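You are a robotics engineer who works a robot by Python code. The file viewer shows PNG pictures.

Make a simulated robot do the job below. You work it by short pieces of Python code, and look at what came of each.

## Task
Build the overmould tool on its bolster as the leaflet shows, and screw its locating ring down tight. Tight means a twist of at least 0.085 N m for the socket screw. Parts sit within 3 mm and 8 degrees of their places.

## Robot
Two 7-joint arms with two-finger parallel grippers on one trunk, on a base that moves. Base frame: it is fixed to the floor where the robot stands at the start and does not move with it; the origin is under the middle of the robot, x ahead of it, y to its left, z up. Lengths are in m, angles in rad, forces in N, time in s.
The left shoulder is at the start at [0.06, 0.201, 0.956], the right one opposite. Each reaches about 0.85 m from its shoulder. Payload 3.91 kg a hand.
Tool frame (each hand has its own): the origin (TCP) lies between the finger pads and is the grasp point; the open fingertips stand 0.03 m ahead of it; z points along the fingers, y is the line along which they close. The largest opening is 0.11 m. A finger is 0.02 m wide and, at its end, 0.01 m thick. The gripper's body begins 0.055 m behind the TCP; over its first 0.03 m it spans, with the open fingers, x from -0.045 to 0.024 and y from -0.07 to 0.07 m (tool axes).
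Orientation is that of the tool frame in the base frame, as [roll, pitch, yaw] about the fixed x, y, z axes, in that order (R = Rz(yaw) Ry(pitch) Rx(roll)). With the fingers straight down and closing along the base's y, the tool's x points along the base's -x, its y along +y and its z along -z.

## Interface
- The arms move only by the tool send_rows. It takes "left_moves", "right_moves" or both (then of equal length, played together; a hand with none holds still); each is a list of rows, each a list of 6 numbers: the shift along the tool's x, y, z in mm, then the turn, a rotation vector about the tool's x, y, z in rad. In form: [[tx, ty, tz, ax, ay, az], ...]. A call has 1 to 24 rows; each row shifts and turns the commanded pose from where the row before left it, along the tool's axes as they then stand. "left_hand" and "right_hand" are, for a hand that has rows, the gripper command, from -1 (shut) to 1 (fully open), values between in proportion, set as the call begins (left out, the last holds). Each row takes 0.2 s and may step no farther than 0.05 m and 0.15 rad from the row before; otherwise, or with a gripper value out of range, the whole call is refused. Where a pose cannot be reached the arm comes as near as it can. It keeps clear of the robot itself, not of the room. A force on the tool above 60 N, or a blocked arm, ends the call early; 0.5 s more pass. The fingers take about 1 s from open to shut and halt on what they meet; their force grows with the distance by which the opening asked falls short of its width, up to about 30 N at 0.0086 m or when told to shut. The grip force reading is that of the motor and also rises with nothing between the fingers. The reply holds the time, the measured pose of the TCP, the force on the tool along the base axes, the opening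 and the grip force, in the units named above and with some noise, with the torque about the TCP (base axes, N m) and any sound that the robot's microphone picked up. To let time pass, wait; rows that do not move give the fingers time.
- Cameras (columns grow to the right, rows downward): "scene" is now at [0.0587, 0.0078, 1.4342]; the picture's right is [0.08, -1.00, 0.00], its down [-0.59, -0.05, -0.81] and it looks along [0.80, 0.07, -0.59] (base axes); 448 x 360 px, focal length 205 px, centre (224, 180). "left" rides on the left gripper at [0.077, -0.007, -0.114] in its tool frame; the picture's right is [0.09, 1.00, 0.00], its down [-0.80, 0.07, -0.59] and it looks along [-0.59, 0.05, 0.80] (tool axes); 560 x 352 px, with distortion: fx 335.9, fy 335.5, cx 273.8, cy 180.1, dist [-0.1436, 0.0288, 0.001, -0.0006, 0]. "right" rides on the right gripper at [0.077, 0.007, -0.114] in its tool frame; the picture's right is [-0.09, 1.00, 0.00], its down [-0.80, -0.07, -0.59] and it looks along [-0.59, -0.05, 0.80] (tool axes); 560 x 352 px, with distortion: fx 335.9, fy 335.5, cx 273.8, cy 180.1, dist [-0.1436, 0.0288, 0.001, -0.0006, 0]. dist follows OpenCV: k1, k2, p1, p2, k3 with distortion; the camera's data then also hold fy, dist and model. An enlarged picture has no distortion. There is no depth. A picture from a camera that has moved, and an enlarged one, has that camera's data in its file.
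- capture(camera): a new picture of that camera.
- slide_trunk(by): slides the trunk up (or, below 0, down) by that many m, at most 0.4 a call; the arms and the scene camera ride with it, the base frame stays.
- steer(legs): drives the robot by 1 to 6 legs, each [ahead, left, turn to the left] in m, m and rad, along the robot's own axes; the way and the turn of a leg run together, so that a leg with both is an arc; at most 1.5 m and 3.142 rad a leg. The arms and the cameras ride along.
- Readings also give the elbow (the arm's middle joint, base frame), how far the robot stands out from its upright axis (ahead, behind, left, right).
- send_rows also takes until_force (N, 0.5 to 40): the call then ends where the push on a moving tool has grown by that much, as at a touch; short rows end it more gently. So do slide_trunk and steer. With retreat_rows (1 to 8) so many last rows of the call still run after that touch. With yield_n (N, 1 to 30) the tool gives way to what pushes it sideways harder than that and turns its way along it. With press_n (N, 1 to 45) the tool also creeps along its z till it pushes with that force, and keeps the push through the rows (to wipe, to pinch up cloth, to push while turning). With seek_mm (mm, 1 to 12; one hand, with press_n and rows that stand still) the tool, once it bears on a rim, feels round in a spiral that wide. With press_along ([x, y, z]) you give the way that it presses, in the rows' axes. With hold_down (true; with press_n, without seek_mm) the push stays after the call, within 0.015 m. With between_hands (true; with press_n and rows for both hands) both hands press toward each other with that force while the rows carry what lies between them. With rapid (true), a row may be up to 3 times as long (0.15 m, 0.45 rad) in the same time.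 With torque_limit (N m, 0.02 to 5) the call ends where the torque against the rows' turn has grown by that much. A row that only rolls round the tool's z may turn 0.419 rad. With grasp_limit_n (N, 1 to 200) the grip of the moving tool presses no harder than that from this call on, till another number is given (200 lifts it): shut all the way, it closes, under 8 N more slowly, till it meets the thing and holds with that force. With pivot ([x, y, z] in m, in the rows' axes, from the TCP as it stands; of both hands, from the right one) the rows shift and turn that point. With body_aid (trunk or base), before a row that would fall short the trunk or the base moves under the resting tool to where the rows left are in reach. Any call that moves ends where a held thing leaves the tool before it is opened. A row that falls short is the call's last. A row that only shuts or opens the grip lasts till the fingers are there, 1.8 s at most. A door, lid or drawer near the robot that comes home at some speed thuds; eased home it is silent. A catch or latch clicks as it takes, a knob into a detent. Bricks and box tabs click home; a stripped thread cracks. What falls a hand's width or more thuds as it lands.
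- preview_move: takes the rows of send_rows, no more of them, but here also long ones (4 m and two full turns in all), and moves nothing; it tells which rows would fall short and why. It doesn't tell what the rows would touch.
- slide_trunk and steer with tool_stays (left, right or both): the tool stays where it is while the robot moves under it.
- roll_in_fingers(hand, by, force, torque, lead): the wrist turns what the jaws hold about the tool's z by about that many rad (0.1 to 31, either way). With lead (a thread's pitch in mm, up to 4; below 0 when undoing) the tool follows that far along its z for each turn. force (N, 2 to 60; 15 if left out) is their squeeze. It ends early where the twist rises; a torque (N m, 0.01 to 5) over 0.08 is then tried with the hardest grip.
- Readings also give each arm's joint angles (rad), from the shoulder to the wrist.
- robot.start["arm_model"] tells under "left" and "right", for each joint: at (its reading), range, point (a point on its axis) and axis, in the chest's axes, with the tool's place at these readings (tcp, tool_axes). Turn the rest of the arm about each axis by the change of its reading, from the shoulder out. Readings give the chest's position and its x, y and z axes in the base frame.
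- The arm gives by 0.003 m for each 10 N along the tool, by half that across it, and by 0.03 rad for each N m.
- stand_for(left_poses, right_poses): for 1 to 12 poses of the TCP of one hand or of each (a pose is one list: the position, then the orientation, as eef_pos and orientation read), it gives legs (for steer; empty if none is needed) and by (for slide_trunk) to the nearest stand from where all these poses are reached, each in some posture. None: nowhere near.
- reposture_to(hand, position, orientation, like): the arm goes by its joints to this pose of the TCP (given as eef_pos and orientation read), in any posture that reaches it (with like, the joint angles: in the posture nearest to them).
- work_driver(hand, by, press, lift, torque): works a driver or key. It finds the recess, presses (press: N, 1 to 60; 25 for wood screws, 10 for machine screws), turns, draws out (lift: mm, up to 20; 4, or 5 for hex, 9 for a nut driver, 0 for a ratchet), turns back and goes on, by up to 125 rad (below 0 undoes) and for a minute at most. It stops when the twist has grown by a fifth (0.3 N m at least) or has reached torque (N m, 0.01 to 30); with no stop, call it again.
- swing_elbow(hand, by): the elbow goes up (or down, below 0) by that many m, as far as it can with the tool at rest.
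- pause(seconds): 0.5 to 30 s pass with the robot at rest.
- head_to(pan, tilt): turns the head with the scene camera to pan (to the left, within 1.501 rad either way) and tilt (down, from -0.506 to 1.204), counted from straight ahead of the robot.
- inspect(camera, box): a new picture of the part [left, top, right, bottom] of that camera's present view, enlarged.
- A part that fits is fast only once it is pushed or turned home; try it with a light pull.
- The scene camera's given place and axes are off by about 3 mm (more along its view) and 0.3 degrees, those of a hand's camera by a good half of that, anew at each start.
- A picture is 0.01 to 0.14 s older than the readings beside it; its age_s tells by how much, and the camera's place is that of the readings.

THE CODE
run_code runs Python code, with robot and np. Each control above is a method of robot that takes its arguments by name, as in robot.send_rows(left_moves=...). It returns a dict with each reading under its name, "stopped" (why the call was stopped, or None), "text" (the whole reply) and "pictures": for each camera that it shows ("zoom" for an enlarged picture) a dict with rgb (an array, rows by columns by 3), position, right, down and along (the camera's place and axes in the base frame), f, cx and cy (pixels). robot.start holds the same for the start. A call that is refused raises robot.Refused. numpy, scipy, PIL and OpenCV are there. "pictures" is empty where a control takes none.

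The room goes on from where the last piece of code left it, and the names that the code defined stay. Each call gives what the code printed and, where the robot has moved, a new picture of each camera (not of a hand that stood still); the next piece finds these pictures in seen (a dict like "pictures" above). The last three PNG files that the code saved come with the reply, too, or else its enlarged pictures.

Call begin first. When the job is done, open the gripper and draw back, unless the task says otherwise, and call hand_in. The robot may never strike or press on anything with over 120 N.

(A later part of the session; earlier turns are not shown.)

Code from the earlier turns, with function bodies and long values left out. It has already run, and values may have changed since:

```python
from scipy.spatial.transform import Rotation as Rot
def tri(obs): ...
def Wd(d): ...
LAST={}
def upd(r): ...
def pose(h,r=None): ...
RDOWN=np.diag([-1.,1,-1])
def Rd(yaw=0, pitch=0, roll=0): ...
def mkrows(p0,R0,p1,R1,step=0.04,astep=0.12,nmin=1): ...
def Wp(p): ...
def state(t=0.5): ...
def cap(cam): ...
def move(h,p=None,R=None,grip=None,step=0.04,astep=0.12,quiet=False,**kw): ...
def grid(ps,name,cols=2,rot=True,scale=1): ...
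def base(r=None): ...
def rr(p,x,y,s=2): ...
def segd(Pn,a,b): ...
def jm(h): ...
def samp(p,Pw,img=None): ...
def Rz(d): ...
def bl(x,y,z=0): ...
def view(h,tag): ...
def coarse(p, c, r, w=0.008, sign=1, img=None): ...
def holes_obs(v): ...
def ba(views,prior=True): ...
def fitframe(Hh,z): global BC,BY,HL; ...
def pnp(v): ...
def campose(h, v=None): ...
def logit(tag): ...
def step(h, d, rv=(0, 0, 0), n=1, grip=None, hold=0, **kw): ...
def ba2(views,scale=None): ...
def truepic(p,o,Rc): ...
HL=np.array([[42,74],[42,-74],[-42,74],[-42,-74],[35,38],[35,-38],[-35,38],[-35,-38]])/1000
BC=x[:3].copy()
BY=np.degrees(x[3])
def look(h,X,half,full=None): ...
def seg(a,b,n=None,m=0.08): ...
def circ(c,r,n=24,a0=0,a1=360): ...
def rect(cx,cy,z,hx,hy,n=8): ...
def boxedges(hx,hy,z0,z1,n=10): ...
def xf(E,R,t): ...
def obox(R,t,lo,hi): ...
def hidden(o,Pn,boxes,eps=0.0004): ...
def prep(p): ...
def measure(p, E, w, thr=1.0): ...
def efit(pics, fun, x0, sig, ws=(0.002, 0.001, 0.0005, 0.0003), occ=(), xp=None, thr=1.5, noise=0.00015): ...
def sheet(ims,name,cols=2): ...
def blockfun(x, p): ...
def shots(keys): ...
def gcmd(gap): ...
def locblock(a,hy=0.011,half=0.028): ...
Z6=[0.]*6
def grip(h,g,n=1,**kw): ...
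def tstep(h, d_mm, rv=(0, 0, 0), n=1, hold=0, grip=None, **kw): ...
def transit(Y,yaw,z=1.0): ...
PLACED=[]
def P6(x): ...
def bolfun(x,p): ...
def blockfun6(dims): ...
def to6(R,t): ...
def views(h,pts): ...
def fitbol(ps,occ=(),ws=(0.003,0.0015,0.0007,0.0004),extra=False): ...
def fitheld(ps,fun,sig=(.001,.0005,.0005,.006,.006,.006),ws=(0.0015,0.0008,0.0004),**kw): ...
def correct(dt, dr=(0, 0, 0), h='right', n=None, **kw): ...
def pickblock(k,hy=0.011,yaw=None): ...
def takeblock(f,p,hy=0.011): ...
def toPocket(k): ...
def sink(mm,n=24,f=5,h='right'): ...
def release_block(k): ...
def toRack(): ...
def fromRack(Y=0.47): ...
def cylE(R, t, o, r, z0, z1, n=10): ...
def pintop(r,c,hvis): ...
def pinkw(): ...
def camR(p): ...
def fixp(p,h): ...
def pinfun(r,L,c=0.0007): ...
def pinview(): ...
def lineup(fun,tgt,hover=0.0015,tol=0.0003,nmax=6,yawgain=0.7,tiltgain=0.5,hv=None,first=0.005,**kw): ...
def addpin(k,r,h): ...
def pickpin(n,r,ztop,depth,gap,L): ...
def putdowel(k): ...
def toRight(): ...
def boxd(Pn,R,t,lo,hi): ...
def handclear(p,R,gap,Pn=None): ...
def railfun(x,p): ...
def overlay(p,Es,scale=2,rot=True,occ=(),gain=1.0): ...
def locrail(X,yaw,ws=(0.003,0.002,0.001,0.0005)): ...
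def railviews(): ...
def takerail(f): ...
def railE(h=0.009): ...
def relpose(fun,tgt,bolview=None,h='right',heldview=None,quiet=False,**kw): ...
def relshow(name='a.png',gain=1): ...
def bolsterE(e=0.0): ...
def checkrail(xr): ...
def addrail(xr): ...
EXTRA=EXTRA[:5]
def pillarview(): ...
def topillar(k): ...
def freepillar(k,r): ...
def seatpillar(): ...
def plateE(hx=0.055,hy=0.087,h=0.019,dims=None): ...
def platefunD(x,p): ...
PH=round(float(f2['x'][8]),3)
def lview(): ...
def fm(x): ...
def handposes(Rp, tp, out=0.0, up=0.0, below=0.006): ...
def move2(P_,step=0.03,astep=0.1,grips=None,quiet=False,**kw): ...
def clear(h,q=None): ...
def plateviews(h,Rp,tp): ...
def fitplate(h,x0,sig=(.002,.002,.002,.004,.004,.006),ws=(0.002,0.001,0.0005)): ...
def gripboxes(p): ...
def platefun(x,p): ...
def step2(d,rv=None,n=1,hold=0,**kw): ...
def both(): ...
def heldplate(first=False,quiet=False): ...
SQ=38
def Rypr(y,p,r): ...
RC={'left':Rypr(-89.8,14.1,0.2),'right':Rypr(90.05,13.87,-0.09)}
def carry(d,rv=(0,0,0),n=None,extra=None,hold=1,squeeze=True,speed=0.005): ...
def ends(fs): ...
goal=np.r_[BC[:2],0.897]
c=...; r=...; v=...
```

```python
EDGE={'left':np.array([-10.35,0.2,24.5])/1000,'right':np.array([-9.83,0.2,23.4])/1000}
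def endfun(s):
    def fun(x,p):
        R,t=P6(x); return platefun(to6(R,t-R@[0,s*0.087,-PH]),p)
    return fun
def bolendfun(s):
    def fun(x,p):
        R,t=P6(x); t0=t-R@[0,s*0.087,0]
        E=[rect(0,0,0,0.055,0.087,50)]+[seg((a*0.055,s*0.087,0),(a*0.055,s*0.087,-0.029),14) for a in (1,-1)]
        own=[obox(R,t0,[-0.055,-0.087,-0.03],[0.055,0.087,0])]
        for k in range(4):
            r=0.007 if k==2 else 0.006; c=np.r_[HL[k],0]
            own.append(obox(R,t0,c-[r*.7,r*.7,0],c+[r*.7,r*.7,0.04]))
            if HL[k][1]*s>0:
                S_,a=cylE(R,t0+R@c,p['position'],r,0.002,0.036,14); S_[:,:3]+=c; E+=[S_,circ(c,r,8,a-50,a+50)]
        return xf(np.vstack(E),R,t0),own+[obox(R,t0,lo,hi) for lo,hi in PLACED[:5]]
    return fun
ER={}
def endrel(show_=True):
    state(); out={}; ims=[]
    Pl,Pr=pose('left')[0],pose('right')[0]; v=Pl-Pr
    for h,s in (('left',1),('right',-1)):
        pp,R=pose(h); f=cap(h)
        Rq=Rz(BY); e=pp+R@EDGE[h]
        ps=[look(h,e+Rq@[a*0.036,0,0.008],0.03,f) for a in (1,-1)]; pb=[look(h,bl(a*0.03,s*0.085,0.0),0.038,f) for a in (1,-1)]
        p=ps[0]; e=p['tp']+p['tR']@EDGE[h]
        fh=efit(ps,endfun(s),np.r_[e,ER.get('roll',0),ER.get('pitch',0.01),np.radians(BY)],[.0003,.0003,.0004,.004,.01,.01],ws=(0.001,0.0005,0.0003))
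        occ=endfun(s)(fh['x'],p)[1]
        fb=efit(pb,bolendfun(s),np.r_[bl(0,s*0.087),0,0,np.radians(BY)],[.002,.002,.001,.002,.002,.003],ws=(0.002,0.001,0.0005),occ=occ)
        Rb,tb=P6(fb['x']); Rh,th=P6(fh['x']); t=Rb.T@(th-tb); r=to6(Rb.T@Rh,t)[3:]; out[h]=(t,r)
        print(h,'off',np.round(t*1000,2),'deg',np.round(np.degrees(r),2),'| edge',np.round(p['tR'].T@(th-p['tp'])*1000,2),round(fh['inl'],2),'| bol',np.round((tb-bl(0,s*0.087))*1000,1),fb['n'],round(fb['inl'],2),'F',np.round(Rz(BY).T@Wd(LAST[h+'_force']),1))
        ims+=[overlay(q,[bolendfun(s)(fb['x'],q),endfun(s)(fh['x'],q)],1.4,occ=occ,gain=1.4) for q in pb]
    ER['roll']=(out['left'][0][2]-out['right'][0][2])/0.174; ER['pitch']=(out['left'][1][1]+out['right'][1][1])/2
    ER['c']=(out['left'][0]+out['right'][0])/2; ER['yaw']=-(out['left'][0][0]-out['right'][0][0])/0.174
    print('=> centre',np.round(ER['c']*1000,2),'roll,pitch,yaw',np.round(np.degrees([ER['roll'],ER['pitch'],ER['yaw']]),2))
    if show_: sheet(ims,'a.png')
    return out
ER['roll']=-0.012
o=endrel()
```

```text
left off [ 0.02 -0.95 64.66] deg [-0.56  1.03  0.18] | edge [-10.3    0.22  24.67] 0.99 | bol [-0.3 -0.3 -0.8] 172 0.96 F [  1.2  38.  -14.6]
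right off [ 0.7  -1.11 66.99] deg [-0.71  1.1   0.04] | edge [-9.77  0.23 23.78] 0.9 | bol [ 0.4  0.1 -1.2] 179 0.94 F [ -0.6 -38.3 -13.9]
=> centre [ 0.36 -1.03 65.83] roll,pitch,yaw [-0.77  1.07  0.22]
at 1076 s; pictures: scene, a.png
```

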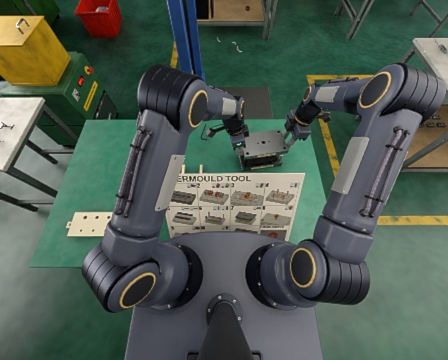

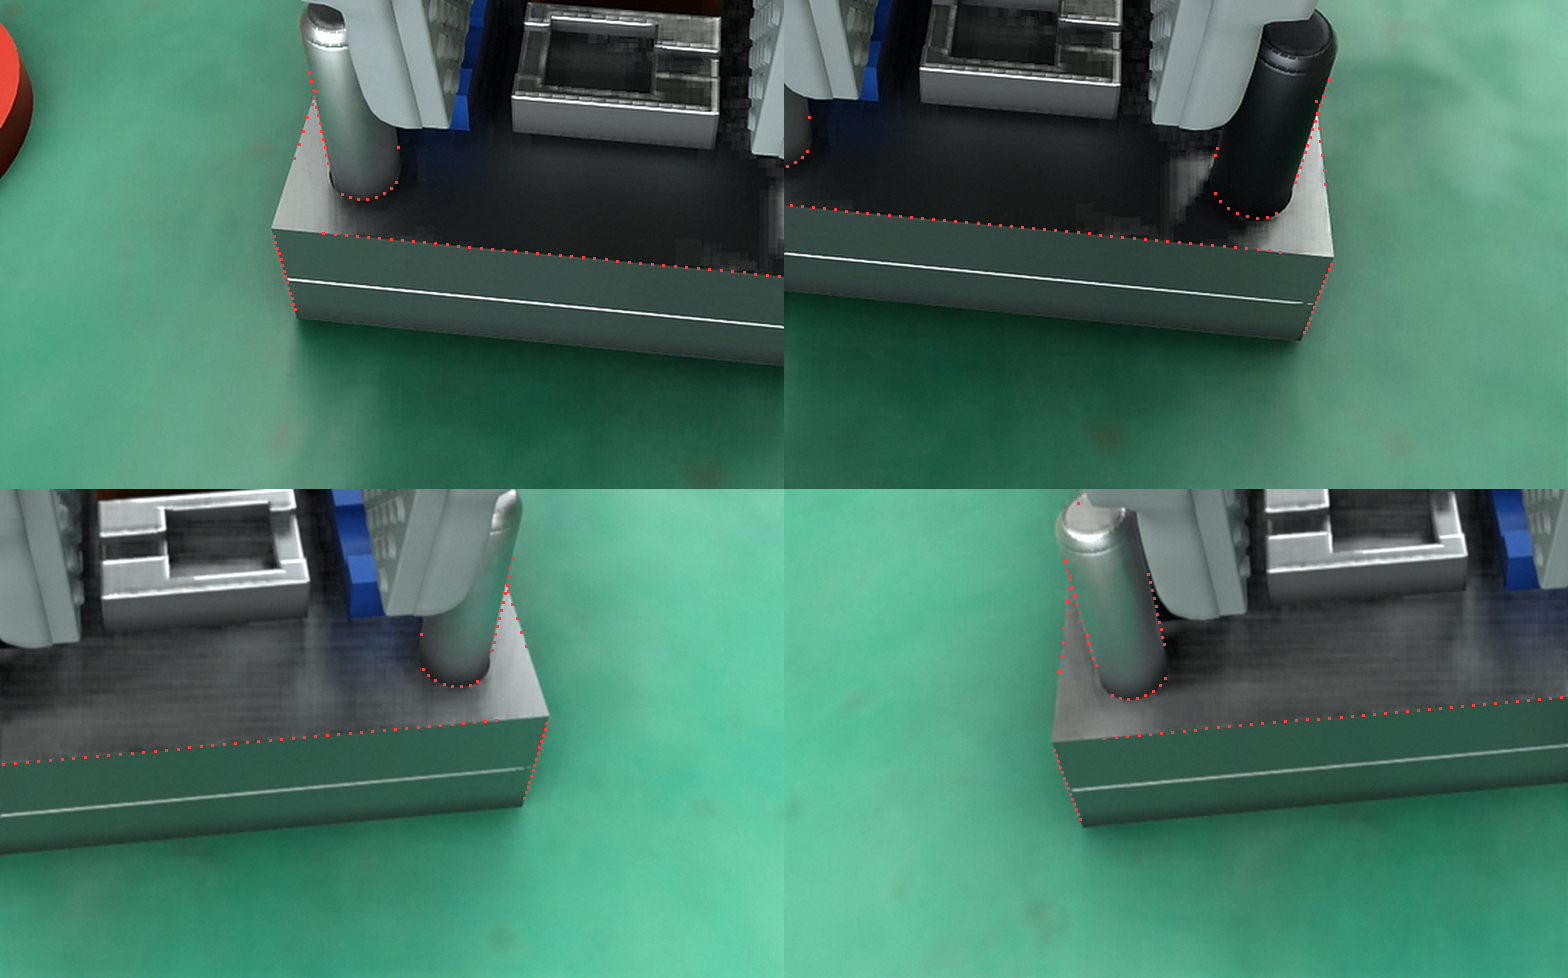

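```python
def fixplate(z,g=1.0,gr=1.0,**kw):
    d=Rz(BY)@np.r_[-g*ER['c'][:2],z-ER['c'][2]]; rv=Rz(BY)@(-gr*np.degrees([ER['roll'],ER['pitch'],ER['yaw']]))
    for k in ('roll','pitch'): ER[k]*=(1-gr)
    return carry(d,rv,speed=0.003,**kw)
fixplate(0.050); o=endrel(False)
fixplate(0.046,0.7,0.7); o=endrel(False)
fixplate(0.044,0.6,0.6); o=endrel()
```

```text
left off [-0.29  0.06 50.17] deg [-0.02  0.19  0.12] | edge [-10.38   0.17  24.68] 1.0 | bol [-0.3 -0.7 -0.6] 153 0.96 F [  1.2  38.1 -13.6]
right off [-0.2   0.06 49.82] deg [ 0.02  0.37 -0.07] | edge [-9.76  0.2  23.83] 1.0 | bol [-0.1  0.1 -0.8] 162 0.9 F [ -0.8 -38.  -13.9]
=> centre [-0.25  0.06 49.99] roll,pitch,yaw [0.12 0.28 0.03]
left off [-0.26  0.53 46.19] deg [0.   0.11 0.18] | edge [-10.36   0.23  24.67] 0.99 | bol [ 0.1  0.1 -0.3] 150 0.97 F [  1.2  37.7 -13.8]
right off [ 0.55  0.56 45.89] deg [0.04 0.26 0.1 ] | edge [-9.79  0.22 23.84] 0.99 | bol [ 0.5  0.3 -0.4] 155 0.96 F [ -2.4 -38.3 -14. ]
=> centre [ 0.15  0.55 46.04] roll,pitch,yaw [0.1  0.18 0.27]
left off [-0.15  0.1  43.7 ] deg [-0.11 -0.09  0.05] | edge [-10.36   0.21  24.71] 0.99 | bol [ 1.  -0.7  0.2] 148 0.97 F [  0.7  38.3 -14.3]
right off [-0.04  0.05 44.21] deg [-0.04  0.18 -0.02] | edge [-9.76  0.17 23.85] 0.91 | bol [ 0.3  0.5 -1.4] 154 0.95 F [ -1.3 -39.1 -13.6]
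=> centre [-0.1   0.07 43.95] roll,pitch,yaw [-0.17  0.05  0.04]
at 1082 s; pictures: scene, right, left, a.png
```

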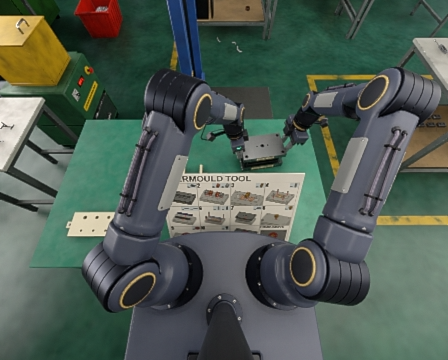

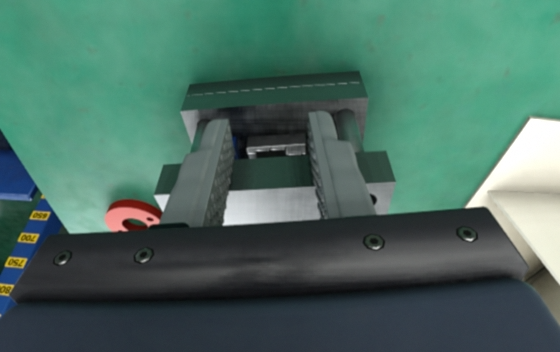

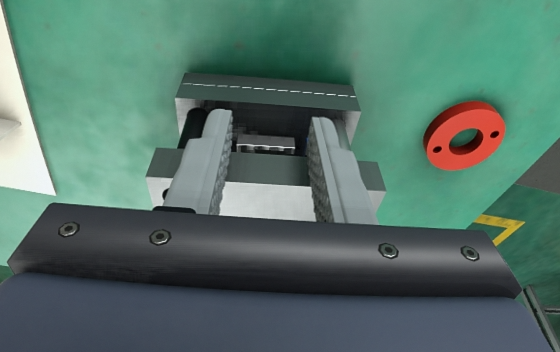

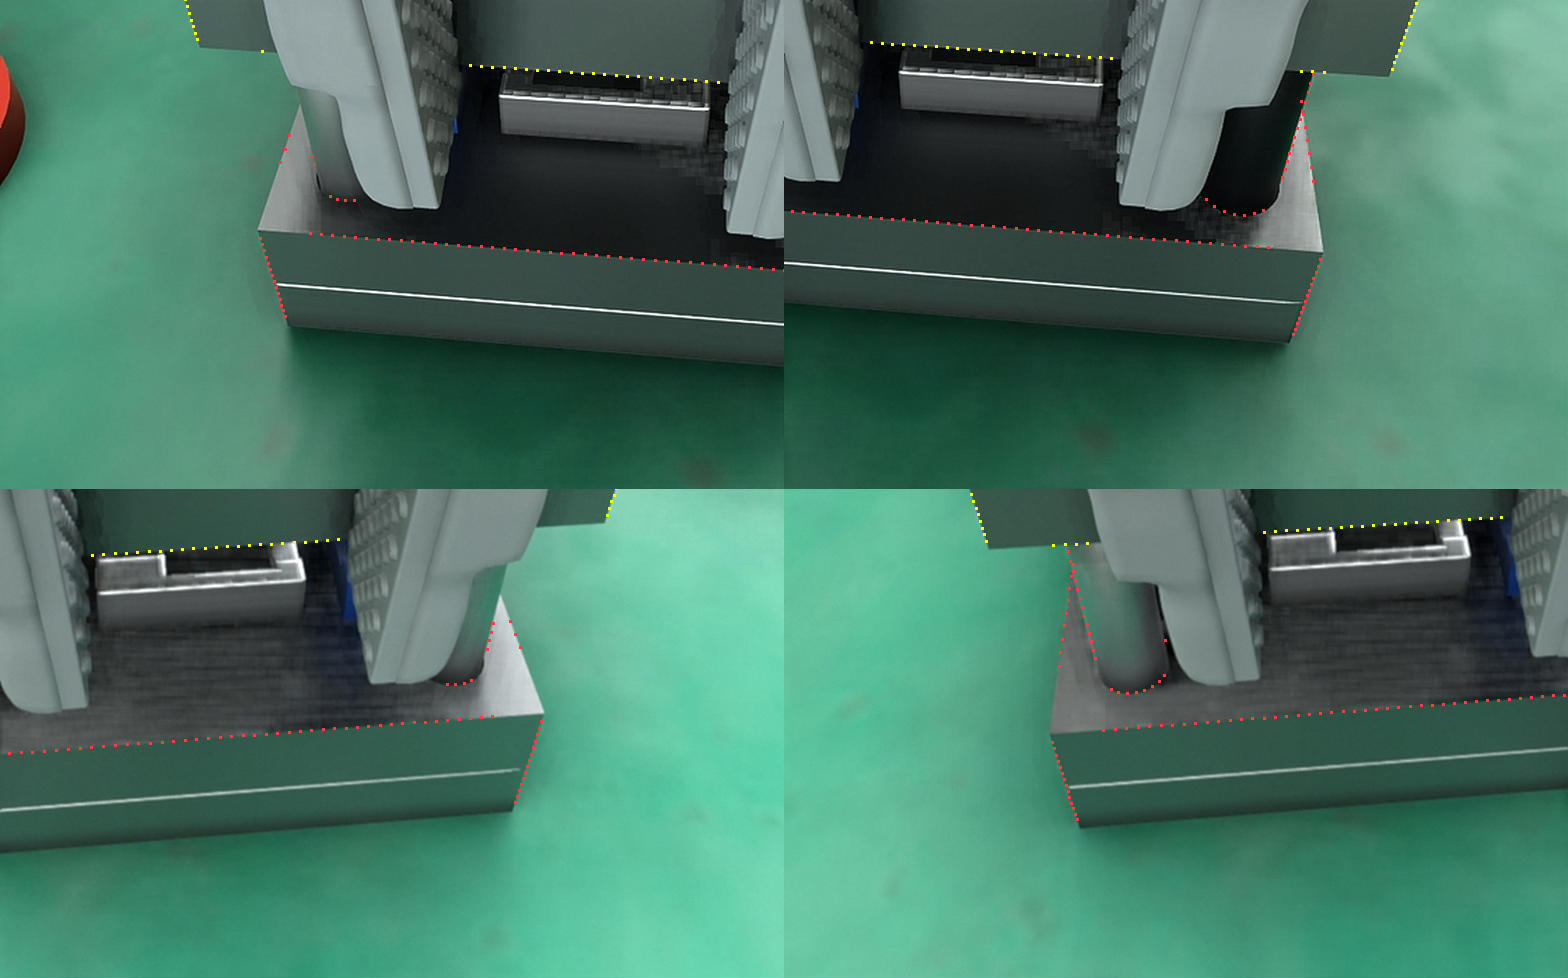

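```python
def load(): return -(Wd(LAST['left_force'])[2]+Wd(LAST['right_force'])[2])
for i in range(12):
    z=ER['c'][2]
    fixplate(z-0.003,0.3 if z>0.04 else 0.0,0.3,n=6); o=endrel(False); print('   load',round(load(),1))
    if load()<20 or LAST['stopped'] or ER['c'][2]<0.0135: break
o=endrel()
```

```text
left off [-0.26  0.08 40.91] deg [-0.07 -0.01 -0.04] | edge [-10.37   0.22  24.68] 1.0 | bol [-0.4 -0.2 -0.3] 146 0.96 F [  1.3  36.9 -13.6]
right off [-0.36  0.1  40.69] deg [-0.05  0.18 -0.11] | edge [-9.76  0.19 23.87] 0.98 | bol [ 0.7  0.3 -1.3] 149 0.91 F [ -0.9 -37.3 -15.1]
=> centre [-0.31  0.09 40.8 ] roll,pitch,yaw [ 0.07  0.08 -0.03]
   load 28.7
left off [-0.08 -0.41 38.  ] deg [ 0.2   0.09 -0.03] | edge [-10.32   0.24  24.69] 0.75 | bol [-0.  -0.8 -0.3] 133 0.96 F [  1.1  37.6 -13.9]
right off [-0.01 -0.43 37.67] deg [ 0.16  0.11 -0.01] | edge [-9.8   0.18 23.87] 0.97 | bol [-0.1 -0.2  0.6] 139 0.9 F [ -0.9 -37.4 -13.7]
=> centre [-0.05 -0.42 37.84] roll,pitch,yaw [0.11 0.1  0.02]
   load 27.6
left off [ 0.16 -0.26 35.04] deg [ 0.03 -0.03 -0.04] | edge [-10.38   0.21  24.71] 1.0 | bol [-0.5 -0.  -0.7] 115 0.96 F [  1.2  38.2 -13.9]
right off [-0.01 -0.3  34.71] deg [-0.02  0.13 -0.07] | edge [-9.72  0.18 23.87] 0.98 | bol [ 0.2 -0.2 -0.3] 116 0.94 F [ -0.9 -38.  -13.6]
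=> centre [ 0.07 -0.28 34.87] roll,pitch,yaw [ 0.11  0.05 -0.06]
   load 27.5
left off [ 0.12 -0.47 31.82] deg [ 0.04 -0.04  0.02] | edge [-10.38   0.23  24.68] 1.0 | bol [ 0.2 -0.  -0.2] 111 0.98 F [  0.9  38.2 -13.9]
right off [ 0.23 -0.45 31.37] deg [0.16 0.1  0.01] | edge [-9.76  0.18 23.86] 0.99 | bol [-0.5 -0.8 -0.5] 106 0.93 F [ -1.9 -37.7 -14.4]
=> centre [ 0.17 -0.46 31.6 ] roll,pitch,yaw [0.15 0.03 0.04]
   load 28.3
left off [ 0.23 -0.07 28.91] deg [0.15 0.14 0.1 ] | edge [-10.39   0.23  24.69] 1.0 | bol [-0.1 -0.4 -0.5] 100 0.99 F [  2.5  37.2 -13.1]
right off [ 0.51 -0.08 28.04] deg [0.19 0.18 0.01] | edge [-9.78  0.23 23.9 ] 0.99 | bol [-0.2  0.  -0.8] 100 0.97 F [ -2.2 -37.4 -14. ]
=> centre [ 0.37 -0.07 28.47] roll,pitch,yaw [0.29 0.16 0.09]
   load 27.1
left off [ 0.33 -0.29 25.91] deg [0.03 0.02 0.03] | edge [-10.39   0.21  24.7 ] 1.0 | bol [ 0.3  0.  -0.6] 96 0.97 F [  1.2  37.5 -13.5]
right off [ 0.24 -0.27 25.66] deg [ 0.24  0.18 -0.06] | edge [-9.78  0.19 23.86] 0.99 | bol [0.1 0.6 0.2] 97 0.93 F [ -1.9 -37.9 -14.3]
=> centre [ 0.28 -0.28 25.79] roll,pitch,yaw [ 0.08  0.1  -0.03]
   load 27.8
left off [ 0.57  0.05 22.66] deg [ 0.02  0.11 -0.06] | edge [-10.37   0.2   24.71] 1.0 | bol [-0.3  0.   0.3] 93 0.96 F [  0.9  38.3 -13.6]
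right off [ 0.29 -0.03 22.45] deg [ 0.1   0.24 -0.1 ] | edge [-9.77  0.19 23.88] 0.99 | bol [ 0.5  0.  -0.2] 93 0.97 F [ -2.5 -36.6 -13.2]
=> centre [ 0.43  0.01 22.55] roll,pitch,yaw [ 0.07  0.17 -0.09]
   load 26.8
left off [ 0.64  0.14 20.  ] deg [ 0.1   0.03 -0.04] | edge [-10.36   0.24  24.68] 1.0 | bol [ 0.3 -1.1  0.2] 84 0.95 F [  1.6  40.1 -12.9]
right off [ 0.73  0.1  19.36] deg [0.17 0.08 0.03] | edge [-9.75  0.19 23.91] 0.99 | bol [ 0.2 -0.3 -0.8] 83 0.94 F [ -1.3 -38.2 -13.8]
=> centre [ 0.68  0.12 19.68] roll,pitch,yaw [0.21 0.05 0.03]
   load 26.7
left off [ 0.75  0.03 16.91] deg [ 0.23  0.02 -0.01] | edge [-10.35   0.25  24.67] 1.0 | bol [-0.3  0.5 -0.8] 78 0.97 F [  2.1  38.6 -14.5]
right off [ 0.82 -0.02 16.11] deg [0.19 0.   0.04] | edge [-9.74  0.18 23.9 ] 0.99 | bol [ 0.4 -0.8 -0.4] 80 0.97 F [ -1.9 -37.6 -13.4]
=> centre [ 0.78  0.   16.51] roll,pitch,yaw [0.27 0.01 0.02]
   load 27.9
left off [ 0.52 -0.4  13.7 ] deg [0.19 0.03 0.03] | edge [-10.37   0.24  24.69] 1.0 | bol [-0.6 -0.7 -0.9] 72 0.93 F [  2.   38.7 -14.4]
right off [ 0.67 -0.39 13.22] deg [ 0.13 -0.02  0.01] | edge [-9.75  0.19 23.89] 0.99 | bol [ 0.6 -0.7 -0.6] 77 0.96 F [ -3.6 -38.1 -14.6]
=> centre [ 0.59 -0.39 13.46] roll,pitch,yaw [0.16 0.01 0.05]
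   load 29.0
left off [ 0.51 -0.39 13.7 ] deg [0.18 0.04 0.03] | edge [-10.37   0.24  24.69] 1.0 | bol [-0.6 -0.7 -0.9] 72 0.93 F [  2.3  37.5 -13.9]
right off [ 0.67 -0.39 13.2 ] deg [ 0.12 -0.02  0.01] | edge [-9.75  0.19 23.89] 0.99 | bol [ 0.5 -0.7 -0.5] 77 0.96 F [ -2.4 -38.1 -14.7]
=> centre [ 0.59 -0.39 13.45] roll,pitch,yaw [0.16 0.01 0.05]
at 1105 s; pictures: scene, right, left, a.png
```

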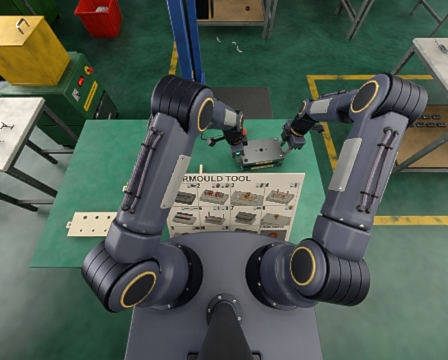

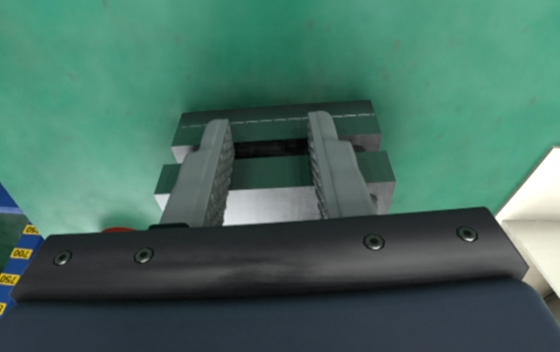

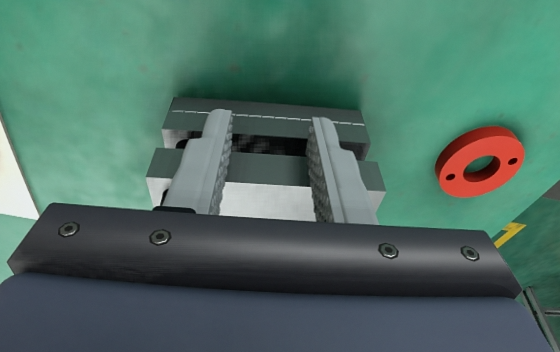

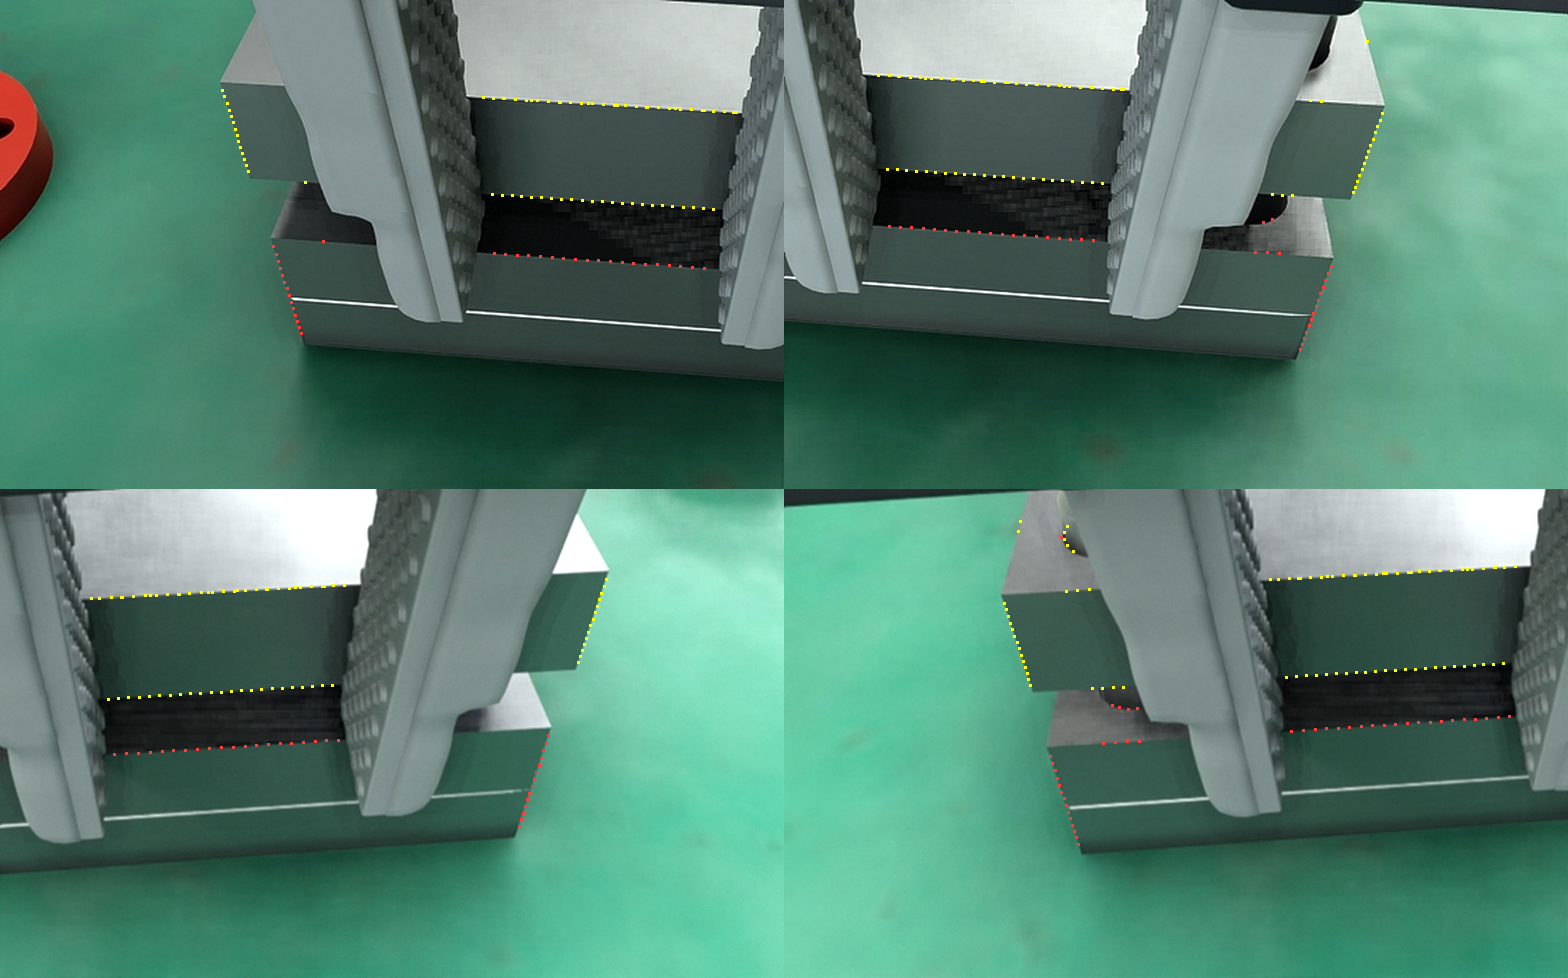

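```python
fixplate(0.0115,0.8,0.5,n=5); o=endrel(False); print('   load',round(load(),1))
for i in range(7):
    carry([0,0,-0.0018],n=5); o=endrel(False); print('   load',round(load(),1))
    if load()<5: break
```

```text
left off [ 0.29  0.36 11.35] deg [-0.01 -0.01 -0.03] | edge [-10.37   0.21  24.72] 1.0 | bol [ 0.4 -0.2  0.2] 72 0.97 F [  2.4  38.2 -13.6]
right off [ 0.1   0.22 11.44] deg [ 0.03  0.09 -0.06] | edge [-9.74  0.18 23.89] 0.99 | bol [ 0.7  0.9 -1.1] 75 0.96 F [ -1.6 -38.3 -13.3]
=> centre [ 0.19  0.29 11.39] roll,pitch,yaw [-0.03  0.04 -0.06]
   load 26.9
left off [ 0.33  0.51 10.18] deg [ 0.02  0.1  -0.05] | edge [-10.36   0.22  24.7 ] 1.0 | bol [-0.4 -0.2 -0.1] 72 0.97 F [  1.4  36.9 -13.7]
right off [0.21 0.41 9.85] deg [ 0.01  0.09 -0.03] | edge [-9.73  0.18 23.9 ] 0.99 | bol [ 0.3 -0.1 -0.8] 76 0.93 F [ -2.2 -38.5 -11.8]
=> centre [ 0.27  0.46 10.01] roll,pitch,yaw [ 0.11  0.09 -0.04]
   load 25.5
left off [0.34 0.43 9.95] deg [ 0.02  0.04 -0.04] | edge [-10.36   0.22  24.72] 1.0 | bol [-0.1 -0.1 -0.1] 72 0.97 F [  1.1  39.4 -10.4]
right off [0.16 0.37 9.87] deg [ 0.04  0.09 -0.04] | edge [-9.74  0.18 23.9 ] 0.99 | bol [ 0.3 -0.1 -0.8] 76 0.95 F [ -2.2 -38.1  -9.9]
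=> centre [0.25 0.4  9.91] roll,pitch,yaw [ 0.03  0.06 -0.06]
   load 20.3
left off [0.4  0.47 9.98] deg [ 0.01  0.04 -0.1 ] | edge [-10.36   0.22  24.72] 1.0 | bol [ 0.7 -0.2 -0.3] 72 0.96 F [-0.6 37.7 -6.5]
right off [0.16 0.37 9.86] deg [ 0.    0.1  -0.02] | edge [-9.74  0.18 23.89] 0.99 | bol [ 0.4  0.  -1.8] 75 0.99 F [ -3.4 -37.4  -4.4]
=> centre [0.28 0.42 9.92] roll,pitch,yaw [ 0.04  0.07 -0.08]
   load 10.9
left off [0.41 0.45 9.95] deg [ 0.02  0.04 -0.1 ] | edge [-10.37   0.21  24.72] 1.0 | bol [ 0.7 -0.2 -0.3] 72 0.97 F [-1.  37.9 -4.1]
right off [0.16 0.36 9.82] deg [ 0.03  0.1  -0.04] | edge [-9.74  0.18 23.89] 0.99 | bol [ 0.4  0.  -1.8] 76 0.93 F [ -4.1 -37.2  -2. ]
=> centre [0.28 0.4  9.89] roll,pitch,yaw [ 0.04  0.07 -0.08]
   load 6.1
left off [ 0.39  0.43 10.01] deg [ 0.04  0.04 -0.08] | edge [-10.37   0.23  24.7 ] 1.0 | bol [-0.  -0.2  0.7] 72 0.99 F [-0.9 38.4  0.7]
right off [0.18 0.39 9.87] deg [ 0.    0.11 -0.01] | edge [-9.77  0.18 23.89] 0.99 | bol [ 0.1 -0.5 -1. ] 76 0.99 F [ -4.7 -36.5   2.4]
=> centre [0.28 0.41 9.94] roll,pitch,yaw [ 0.04  0.07 -0.07]
   load -3.1
at 1116 s; pictures: scene, right, left, 1780_zoom.png, 1781_zoom.png, 1782_zoom.png
```

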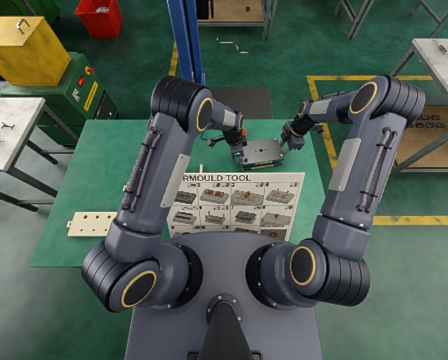

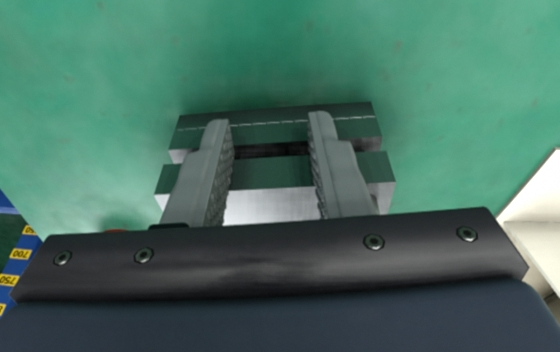

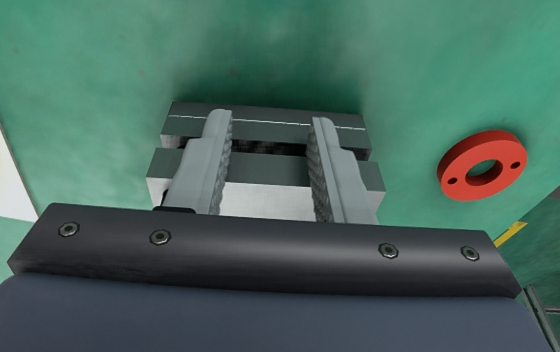

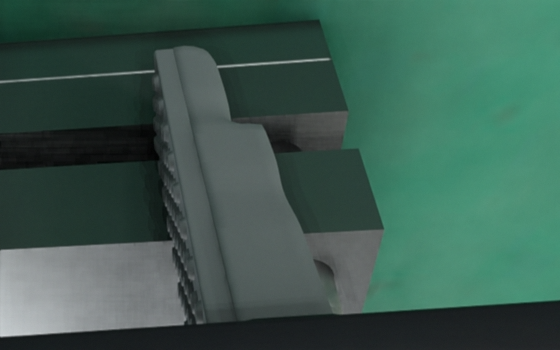

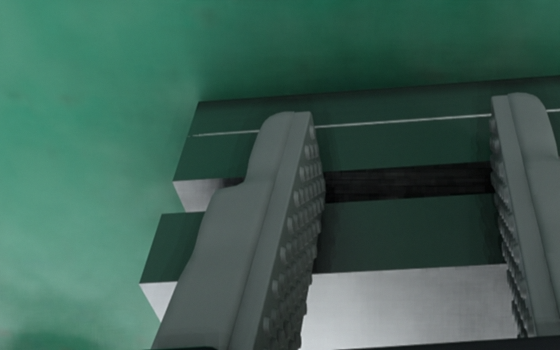

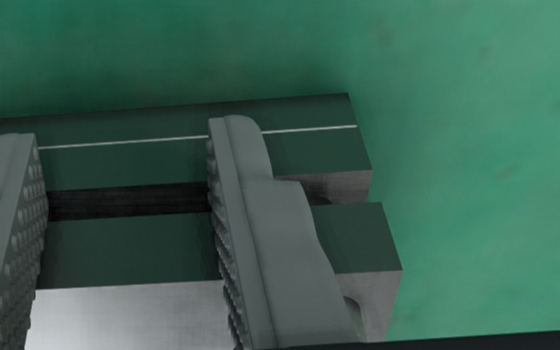

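```python
u=Rz(BY)@[0,1,0]
carry([0,0,0.0005],extra={'left':u*0.012,'right':-u*0.012},n=12,squeeze=False); both()
carry([0,0,0],extra={'left':u*0.02,'right':-u*0.02},n=6,squeeze=False); both()
step2([0,0,0.12],n=6); both()
move('left',[0.46,0.50,1.15],Rd(-60,0),grip=1); jm('left')
move('left',[0.40,0.75,1.27],Rd(0,0)); jm('left')
b=base(); move('left',[b[0]+0.25,b[1]+0.50,1.28],Rd(30,0)); jm('left')
move('right',[0.46,0.20,1.0],Rd(50,5),grip=1,quiet=True); move('right',bl(-0.005,0,0.14),Rd(BY,0)); jm('right'); state()
TOP6=np.r_[bl(0.0003,0.0004,0.030),0,0,np.radians(BY)]
ps=views('right',[(bl(0,0.045,0.03),0.05),(bl(0,-0.045,0.03),0.05)])
f=efit(ps,platefun,TOP6,[.002,.002,.002,.003,.003,.005]); print((f['x']-TOP6)*1000,f['inl'])
sheet([overlay(p,[platefun(f['x'],p)],1.5) for p in ps],'a.png')
```

```text
left t 1119.0 p [0.4371 0.3429 0.8622] ypr [-80.71  12.2    1.24] F [-0.1 13.  -8.5] T [0.41 0.16 0.25] gap 0.0358 gf 0.1 stop: None
right t 1119.0 p [0.4702 0.1416 0.8618] ypr [99.5  13.24 -1.41] F [ -2.2 -15.3   1. ] T [-0.29 -0.    0.07] gap 0.0361 gf 0.4 stop: None
left t 1121.4 p [0.435  0.3586 0.866 ] ypr [-81.39  13.58   1.7 ] F [ 0.4 -0.3  0.7] T [-0.01  0.03  0.02] gap 0.0358 gf 0.0 stop: None
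right t 1121.4 p [0.4729 0.1327 0.8606] ypr [99.44 14.09 -1.64] F [-0.2  0.   0.3] T [-0.04  0.01 -0.02] gap 0.0357 gf 0.0 stop: None
left t 1123.0 p [0.4347 0.3576 0.9872] ypr [-81.39  13.58   1.7 ] F [-0.7 -0.9 -0.8] T [ 0.04  0.05 -0.01] gap 0.0358 gf 0.1 stop: None
right t 1123.0 p [0.4739 0.1334 0.9811] ypr [99.44 14.09 -1.75] F [ 0.2  0.1 -0.3] T [ 0.    0.02 -0.01] gap 0.0357 gf 0.0 stop: None
left t 1125.2 p [0.4585 0.4999 1.1482] ypr [-60.08   0.17   0.09] F [-0.3 -0.3 -0.1] T [-0.   -0.04 -0.01] gap 0.1094 gf 0.0 stop: None
left q [-0.648, 0.742, -0.574, 1.18, 0.035, 1.368, -0.866] elbow [0.1502 0.5565 1.4147] {'upper': 0.193, 'fore': 0.274, 'fing': 0.167, 'body': 0.208, 'wrist': 0.262, 'cam': 0.229} chest 1.1346
left t 1127.6 p [0.3996 0.7513 1.2706] ypr [ 0.31 -0.29 -0.15] F [-0.1 -0.7  0.4] T [0.03 0.02 0.04] gap 0.1094 gf 0.1 stop: None
left q [-0.456, 0.466, -0.906, 1.025, 0.037, 1.688, -0.358] elbow [0.1066 0.6414 1.4407] {'upper': 0.196, 'fore': 0.34, 'fing': 0.254, 'body': 0.313, 'wrist': 0.369, 'cam': 0.333} chest 1.135
left t 1129.6 p [0.1665 0.8985 1.279 ] ypr [29.65  0.34 -0.15] F [ 0.1 -1.3  0.2] T [-0.01  0.02 -0.02] gap 0.1094 gf 0.1 stop: None
left q [-0.628, -0.316, -0.899, 1.4, -0.597, 1.789, 0.082] elbow [-0.1128  0.7675  1.4126] {'upper': 0.196, 'fore': 0.444, 'fing': 0.308, 'body': 0.365, 'wrist': 0.425, 'cam': 0.408} chest 1.134
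right t 1133.9 p [0.449  0.2421 0.9694] ypr [ 9.08  0.11 -0.15] F [-0.1  0.6 -0.8] T [-0.03 -0.    0.01] gap 0.1103 gf 0.1 stop: None
right q [-0.475, 0.901, -0.576, 1.482, 0.119, 0.878, -0.152] elbow [0.2076 0.2397 1.3733] {'upper': 0.173, 'fore': 0.167, 'fing': 0.197, 'body': 0.176, 'wrist': 0.162, 'cam': 0.107} chest 1.1351
[-0.2135  0.5727 -0.6505  0.2979 -0.2505  3.5721] 0.8914728682170543
at 1134 s; pictures: scene, right, left, a.png
```

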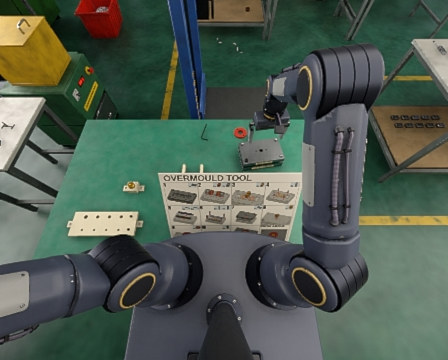

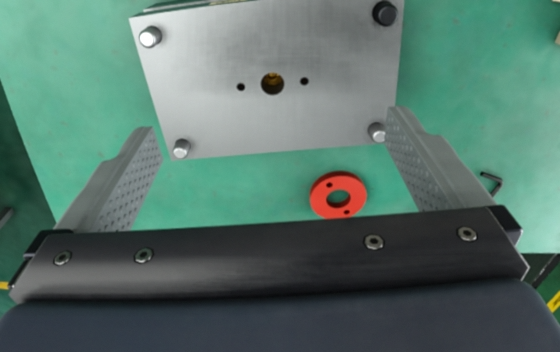

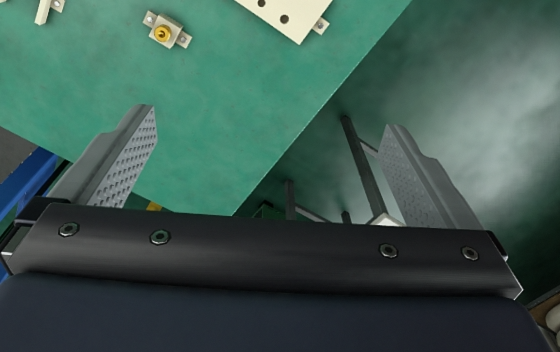

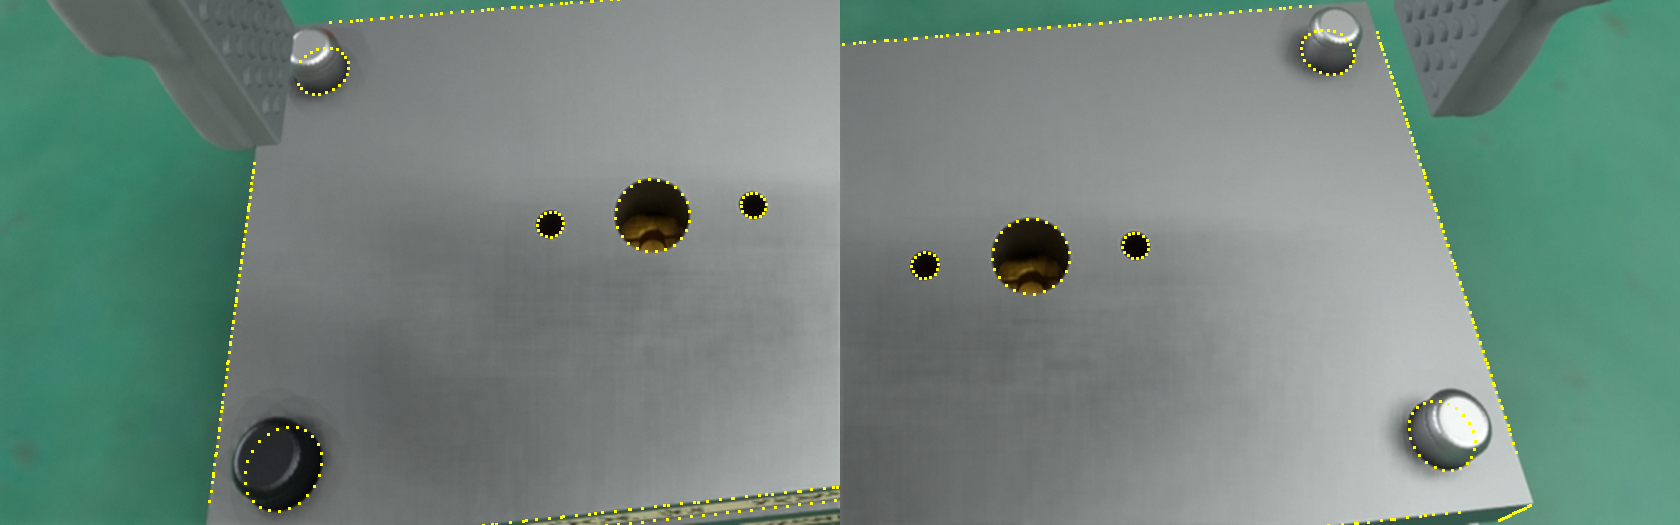

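```python
ZP=0.030
TOPF=set()
def bolsterE(e=0.0):
    E=[rect(0,0,ZP,0.055,0.087,30)]
    if 'c' not in TOPF: E.append(circ([0,0,ZP],0.00805,28))
    for s in (1,-1):
        if s not in TOPF: E.append(circ([0,s*0.022,ZP],0.00275,16))
    return np.vstack(E+EXTRA)
EXTRA=[]; PLACED[:]=[([HL[k][0]-.006,HL[k][1]-.006,ZP],[HL[k][0]+.006,HL[k][1]+.006,0.041]) for k in range(4)]
fb=fitbol(ps); print((fb['x'][:3]-BC)*1000,np.degrees(fb['x'][3:]),fb['inl'])
BC=BC+[0.0002,0.0005,-0.0004]
transit(0.735,0)
move('right',[0.36,0.78,1.0],Rd(0,0),quiet=True,grip=gcmd(0.05)); move('right',[0.303,0.777,0.90],Rd(0,0)); jm('right'); state()
pA=look('right',[0.303,0.777,0.825],0.025)
move('right',[0.303,0.777,0.90],Rd(-90,0)); jm('right'); state()
pB=look('right',[0.303,0.777,0.825],0.025); grid([pA,pB],'a.png',1,scale=2)
```

```text
[ 0.014   1.0189 -0.6389] [-0.0032  0.0023  9.5475] 1.0
base [-0.0913  0.7364  0.005 ] stop: None
right q [-0.44, 0.859, -0.651, 1.417, 0.152, 0.977, -0.105] elbow [0.2028 0.5645 1.3793] {'upper': 0.175, 'fore': 0.187, 'fing': 0.217, 'body': 0.198, 'wrist': 0.187, 'cam': 0.126} chest 1.1335
right t 1145.8 p [0.3024 0.7762 0.8988] ypr [ 0.02 -0.06 -0.03] F [1.1 0.1 0.8] T [0.01 0.   0.02] gap 0.05 gf 0.0 stop: None
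right q [-0.948, 1.082, -0.494, 1.784, 0.29, 0.576, 0.391] elbow [0.1434 0.7101 1.368 ] {'upper': 0.189, 'fore': 0.14, 'fing': 0.158, 'body': 0.127, 'wrist': 0.138, 'cam': 0.151} chest 1.1334
right t 1149.6 p [0.3032 0.7752 0.8986] ypr [-89.99  -0.34   0.21] F [0.  0.7 1. ] T [ 0.04 -0.   -0.04] gap 0.05 gf 0.1 stop: None
right q [-1.161, 1.227, -0.805, 1.791, 0.806, 0.709, 1.566] elbow [0.0985 0.7728 1.3407] {'upper': 0.197, 'fore': 0.141, 'fing': 0.187, 'body': 0.14, 'wrist': 0.135, 'cam': 0.187} chest 1.1337
at 1150 s; pictures: scene, right, left, a.png
```

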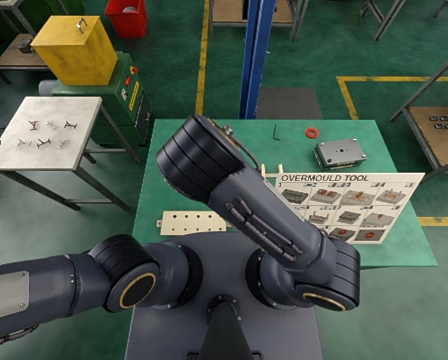

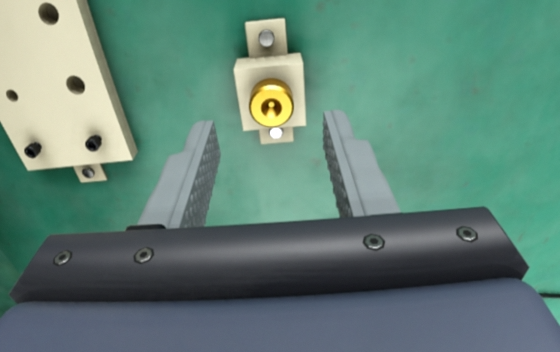

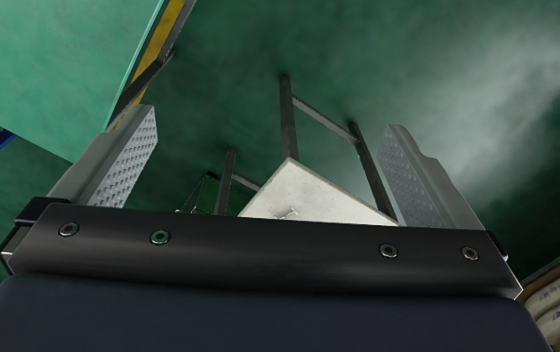

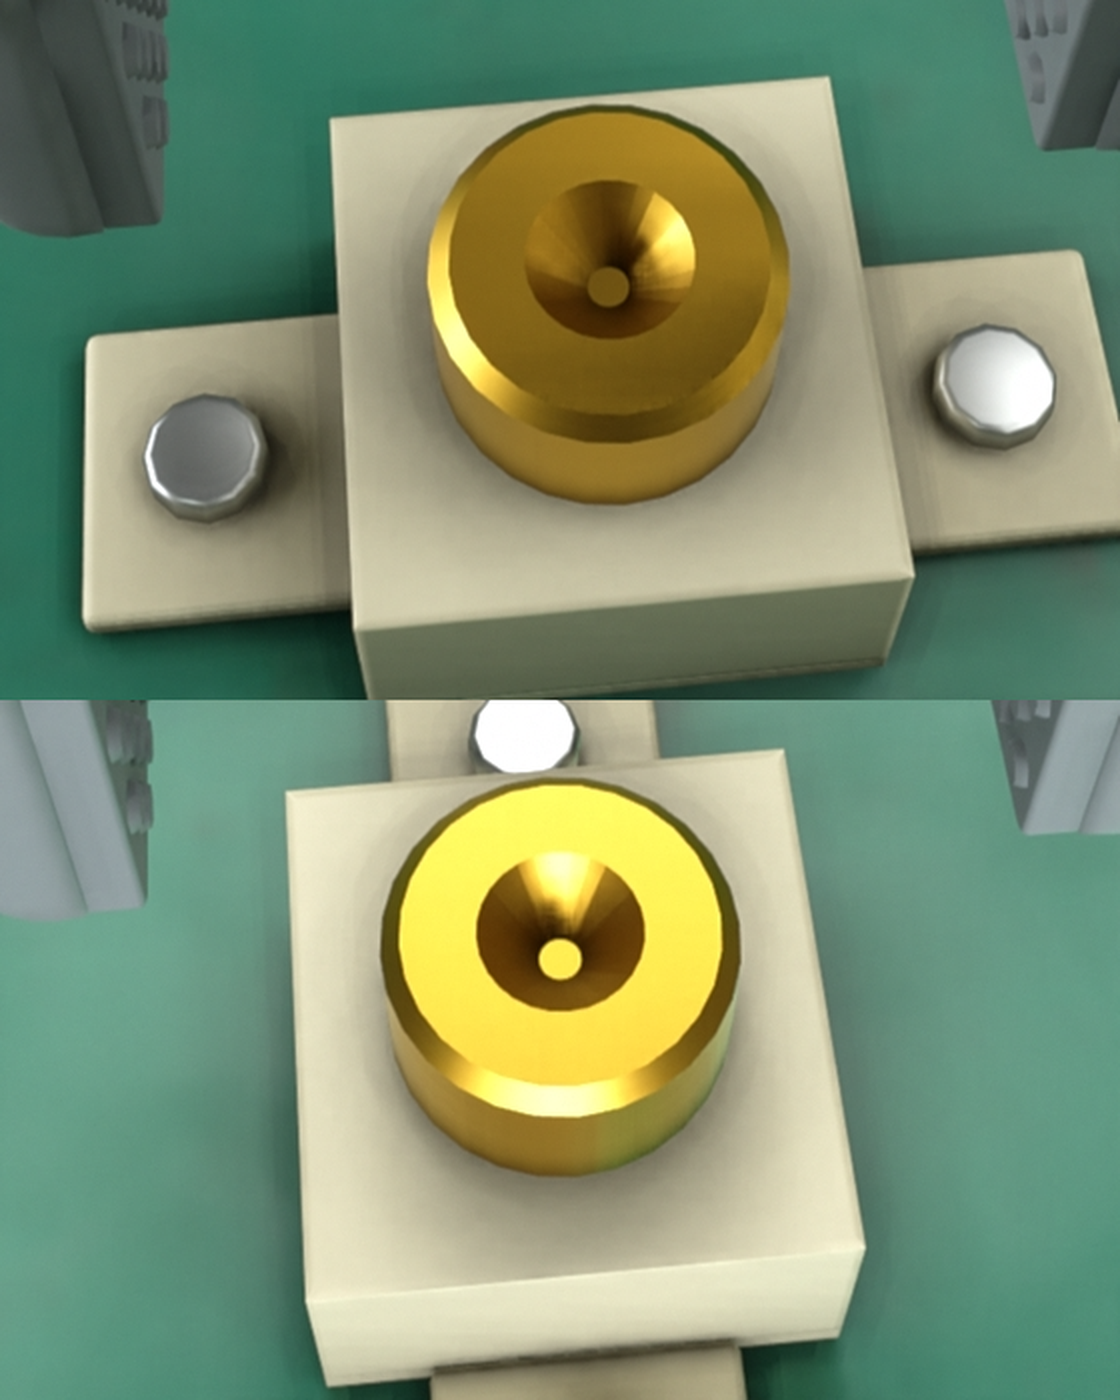

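```python
BD=[0.013,0.0115,0.006,0.012]
def bushfun(x,p):  # origin: centre of the top face
    r,r1,r2,h=x[6:10] if len(x)>6 else BD
    R,t=P6(x); S_,a=cylE(R,t,p['position'],r,-h,-0.002,6)
    return xf(np.vstack([S_,circ([0,0,0],r1,30),circ([0,0,0],r2,20),circ([0,0,-(r-r1)],r,30),circ([0,0,-h],r,16,a-70,a+70)]),R,t),[]
X,e=tri([rr(pA,609,259),rr(pB,560,931-700)]); print(X,e)
f=efit([pA,pB],bushfun,[*X,0,0,0,*BD],[.002,.002,.002,.002,.002,1e-5,.001,.001,.001,.003],ws=(0.001,0.0006,0.0004)); print(f['x']*1000,f['inl'])
print(tri([rr(pA,356,629),rr(pB,864,1245-700)]))
sheet([overlay(p,[bushfun(f['x'],p)],1.5) for p in (pA,pB)],'a.png')
BUSH=f['x'].copy()
```

```text
[0.3041 0.7748 0.8357] [0.5, 0.5]
[304.2465 774.6834 835.5104  -0.0991  -0.0123   0.      12.8252  11.7789   5.8279  13.6486] 0.5988372093023255
(array([0.2839, 0.7946, 0.8218]), [0.5, 0.5])
at 1150 s; pictures: a.png
```

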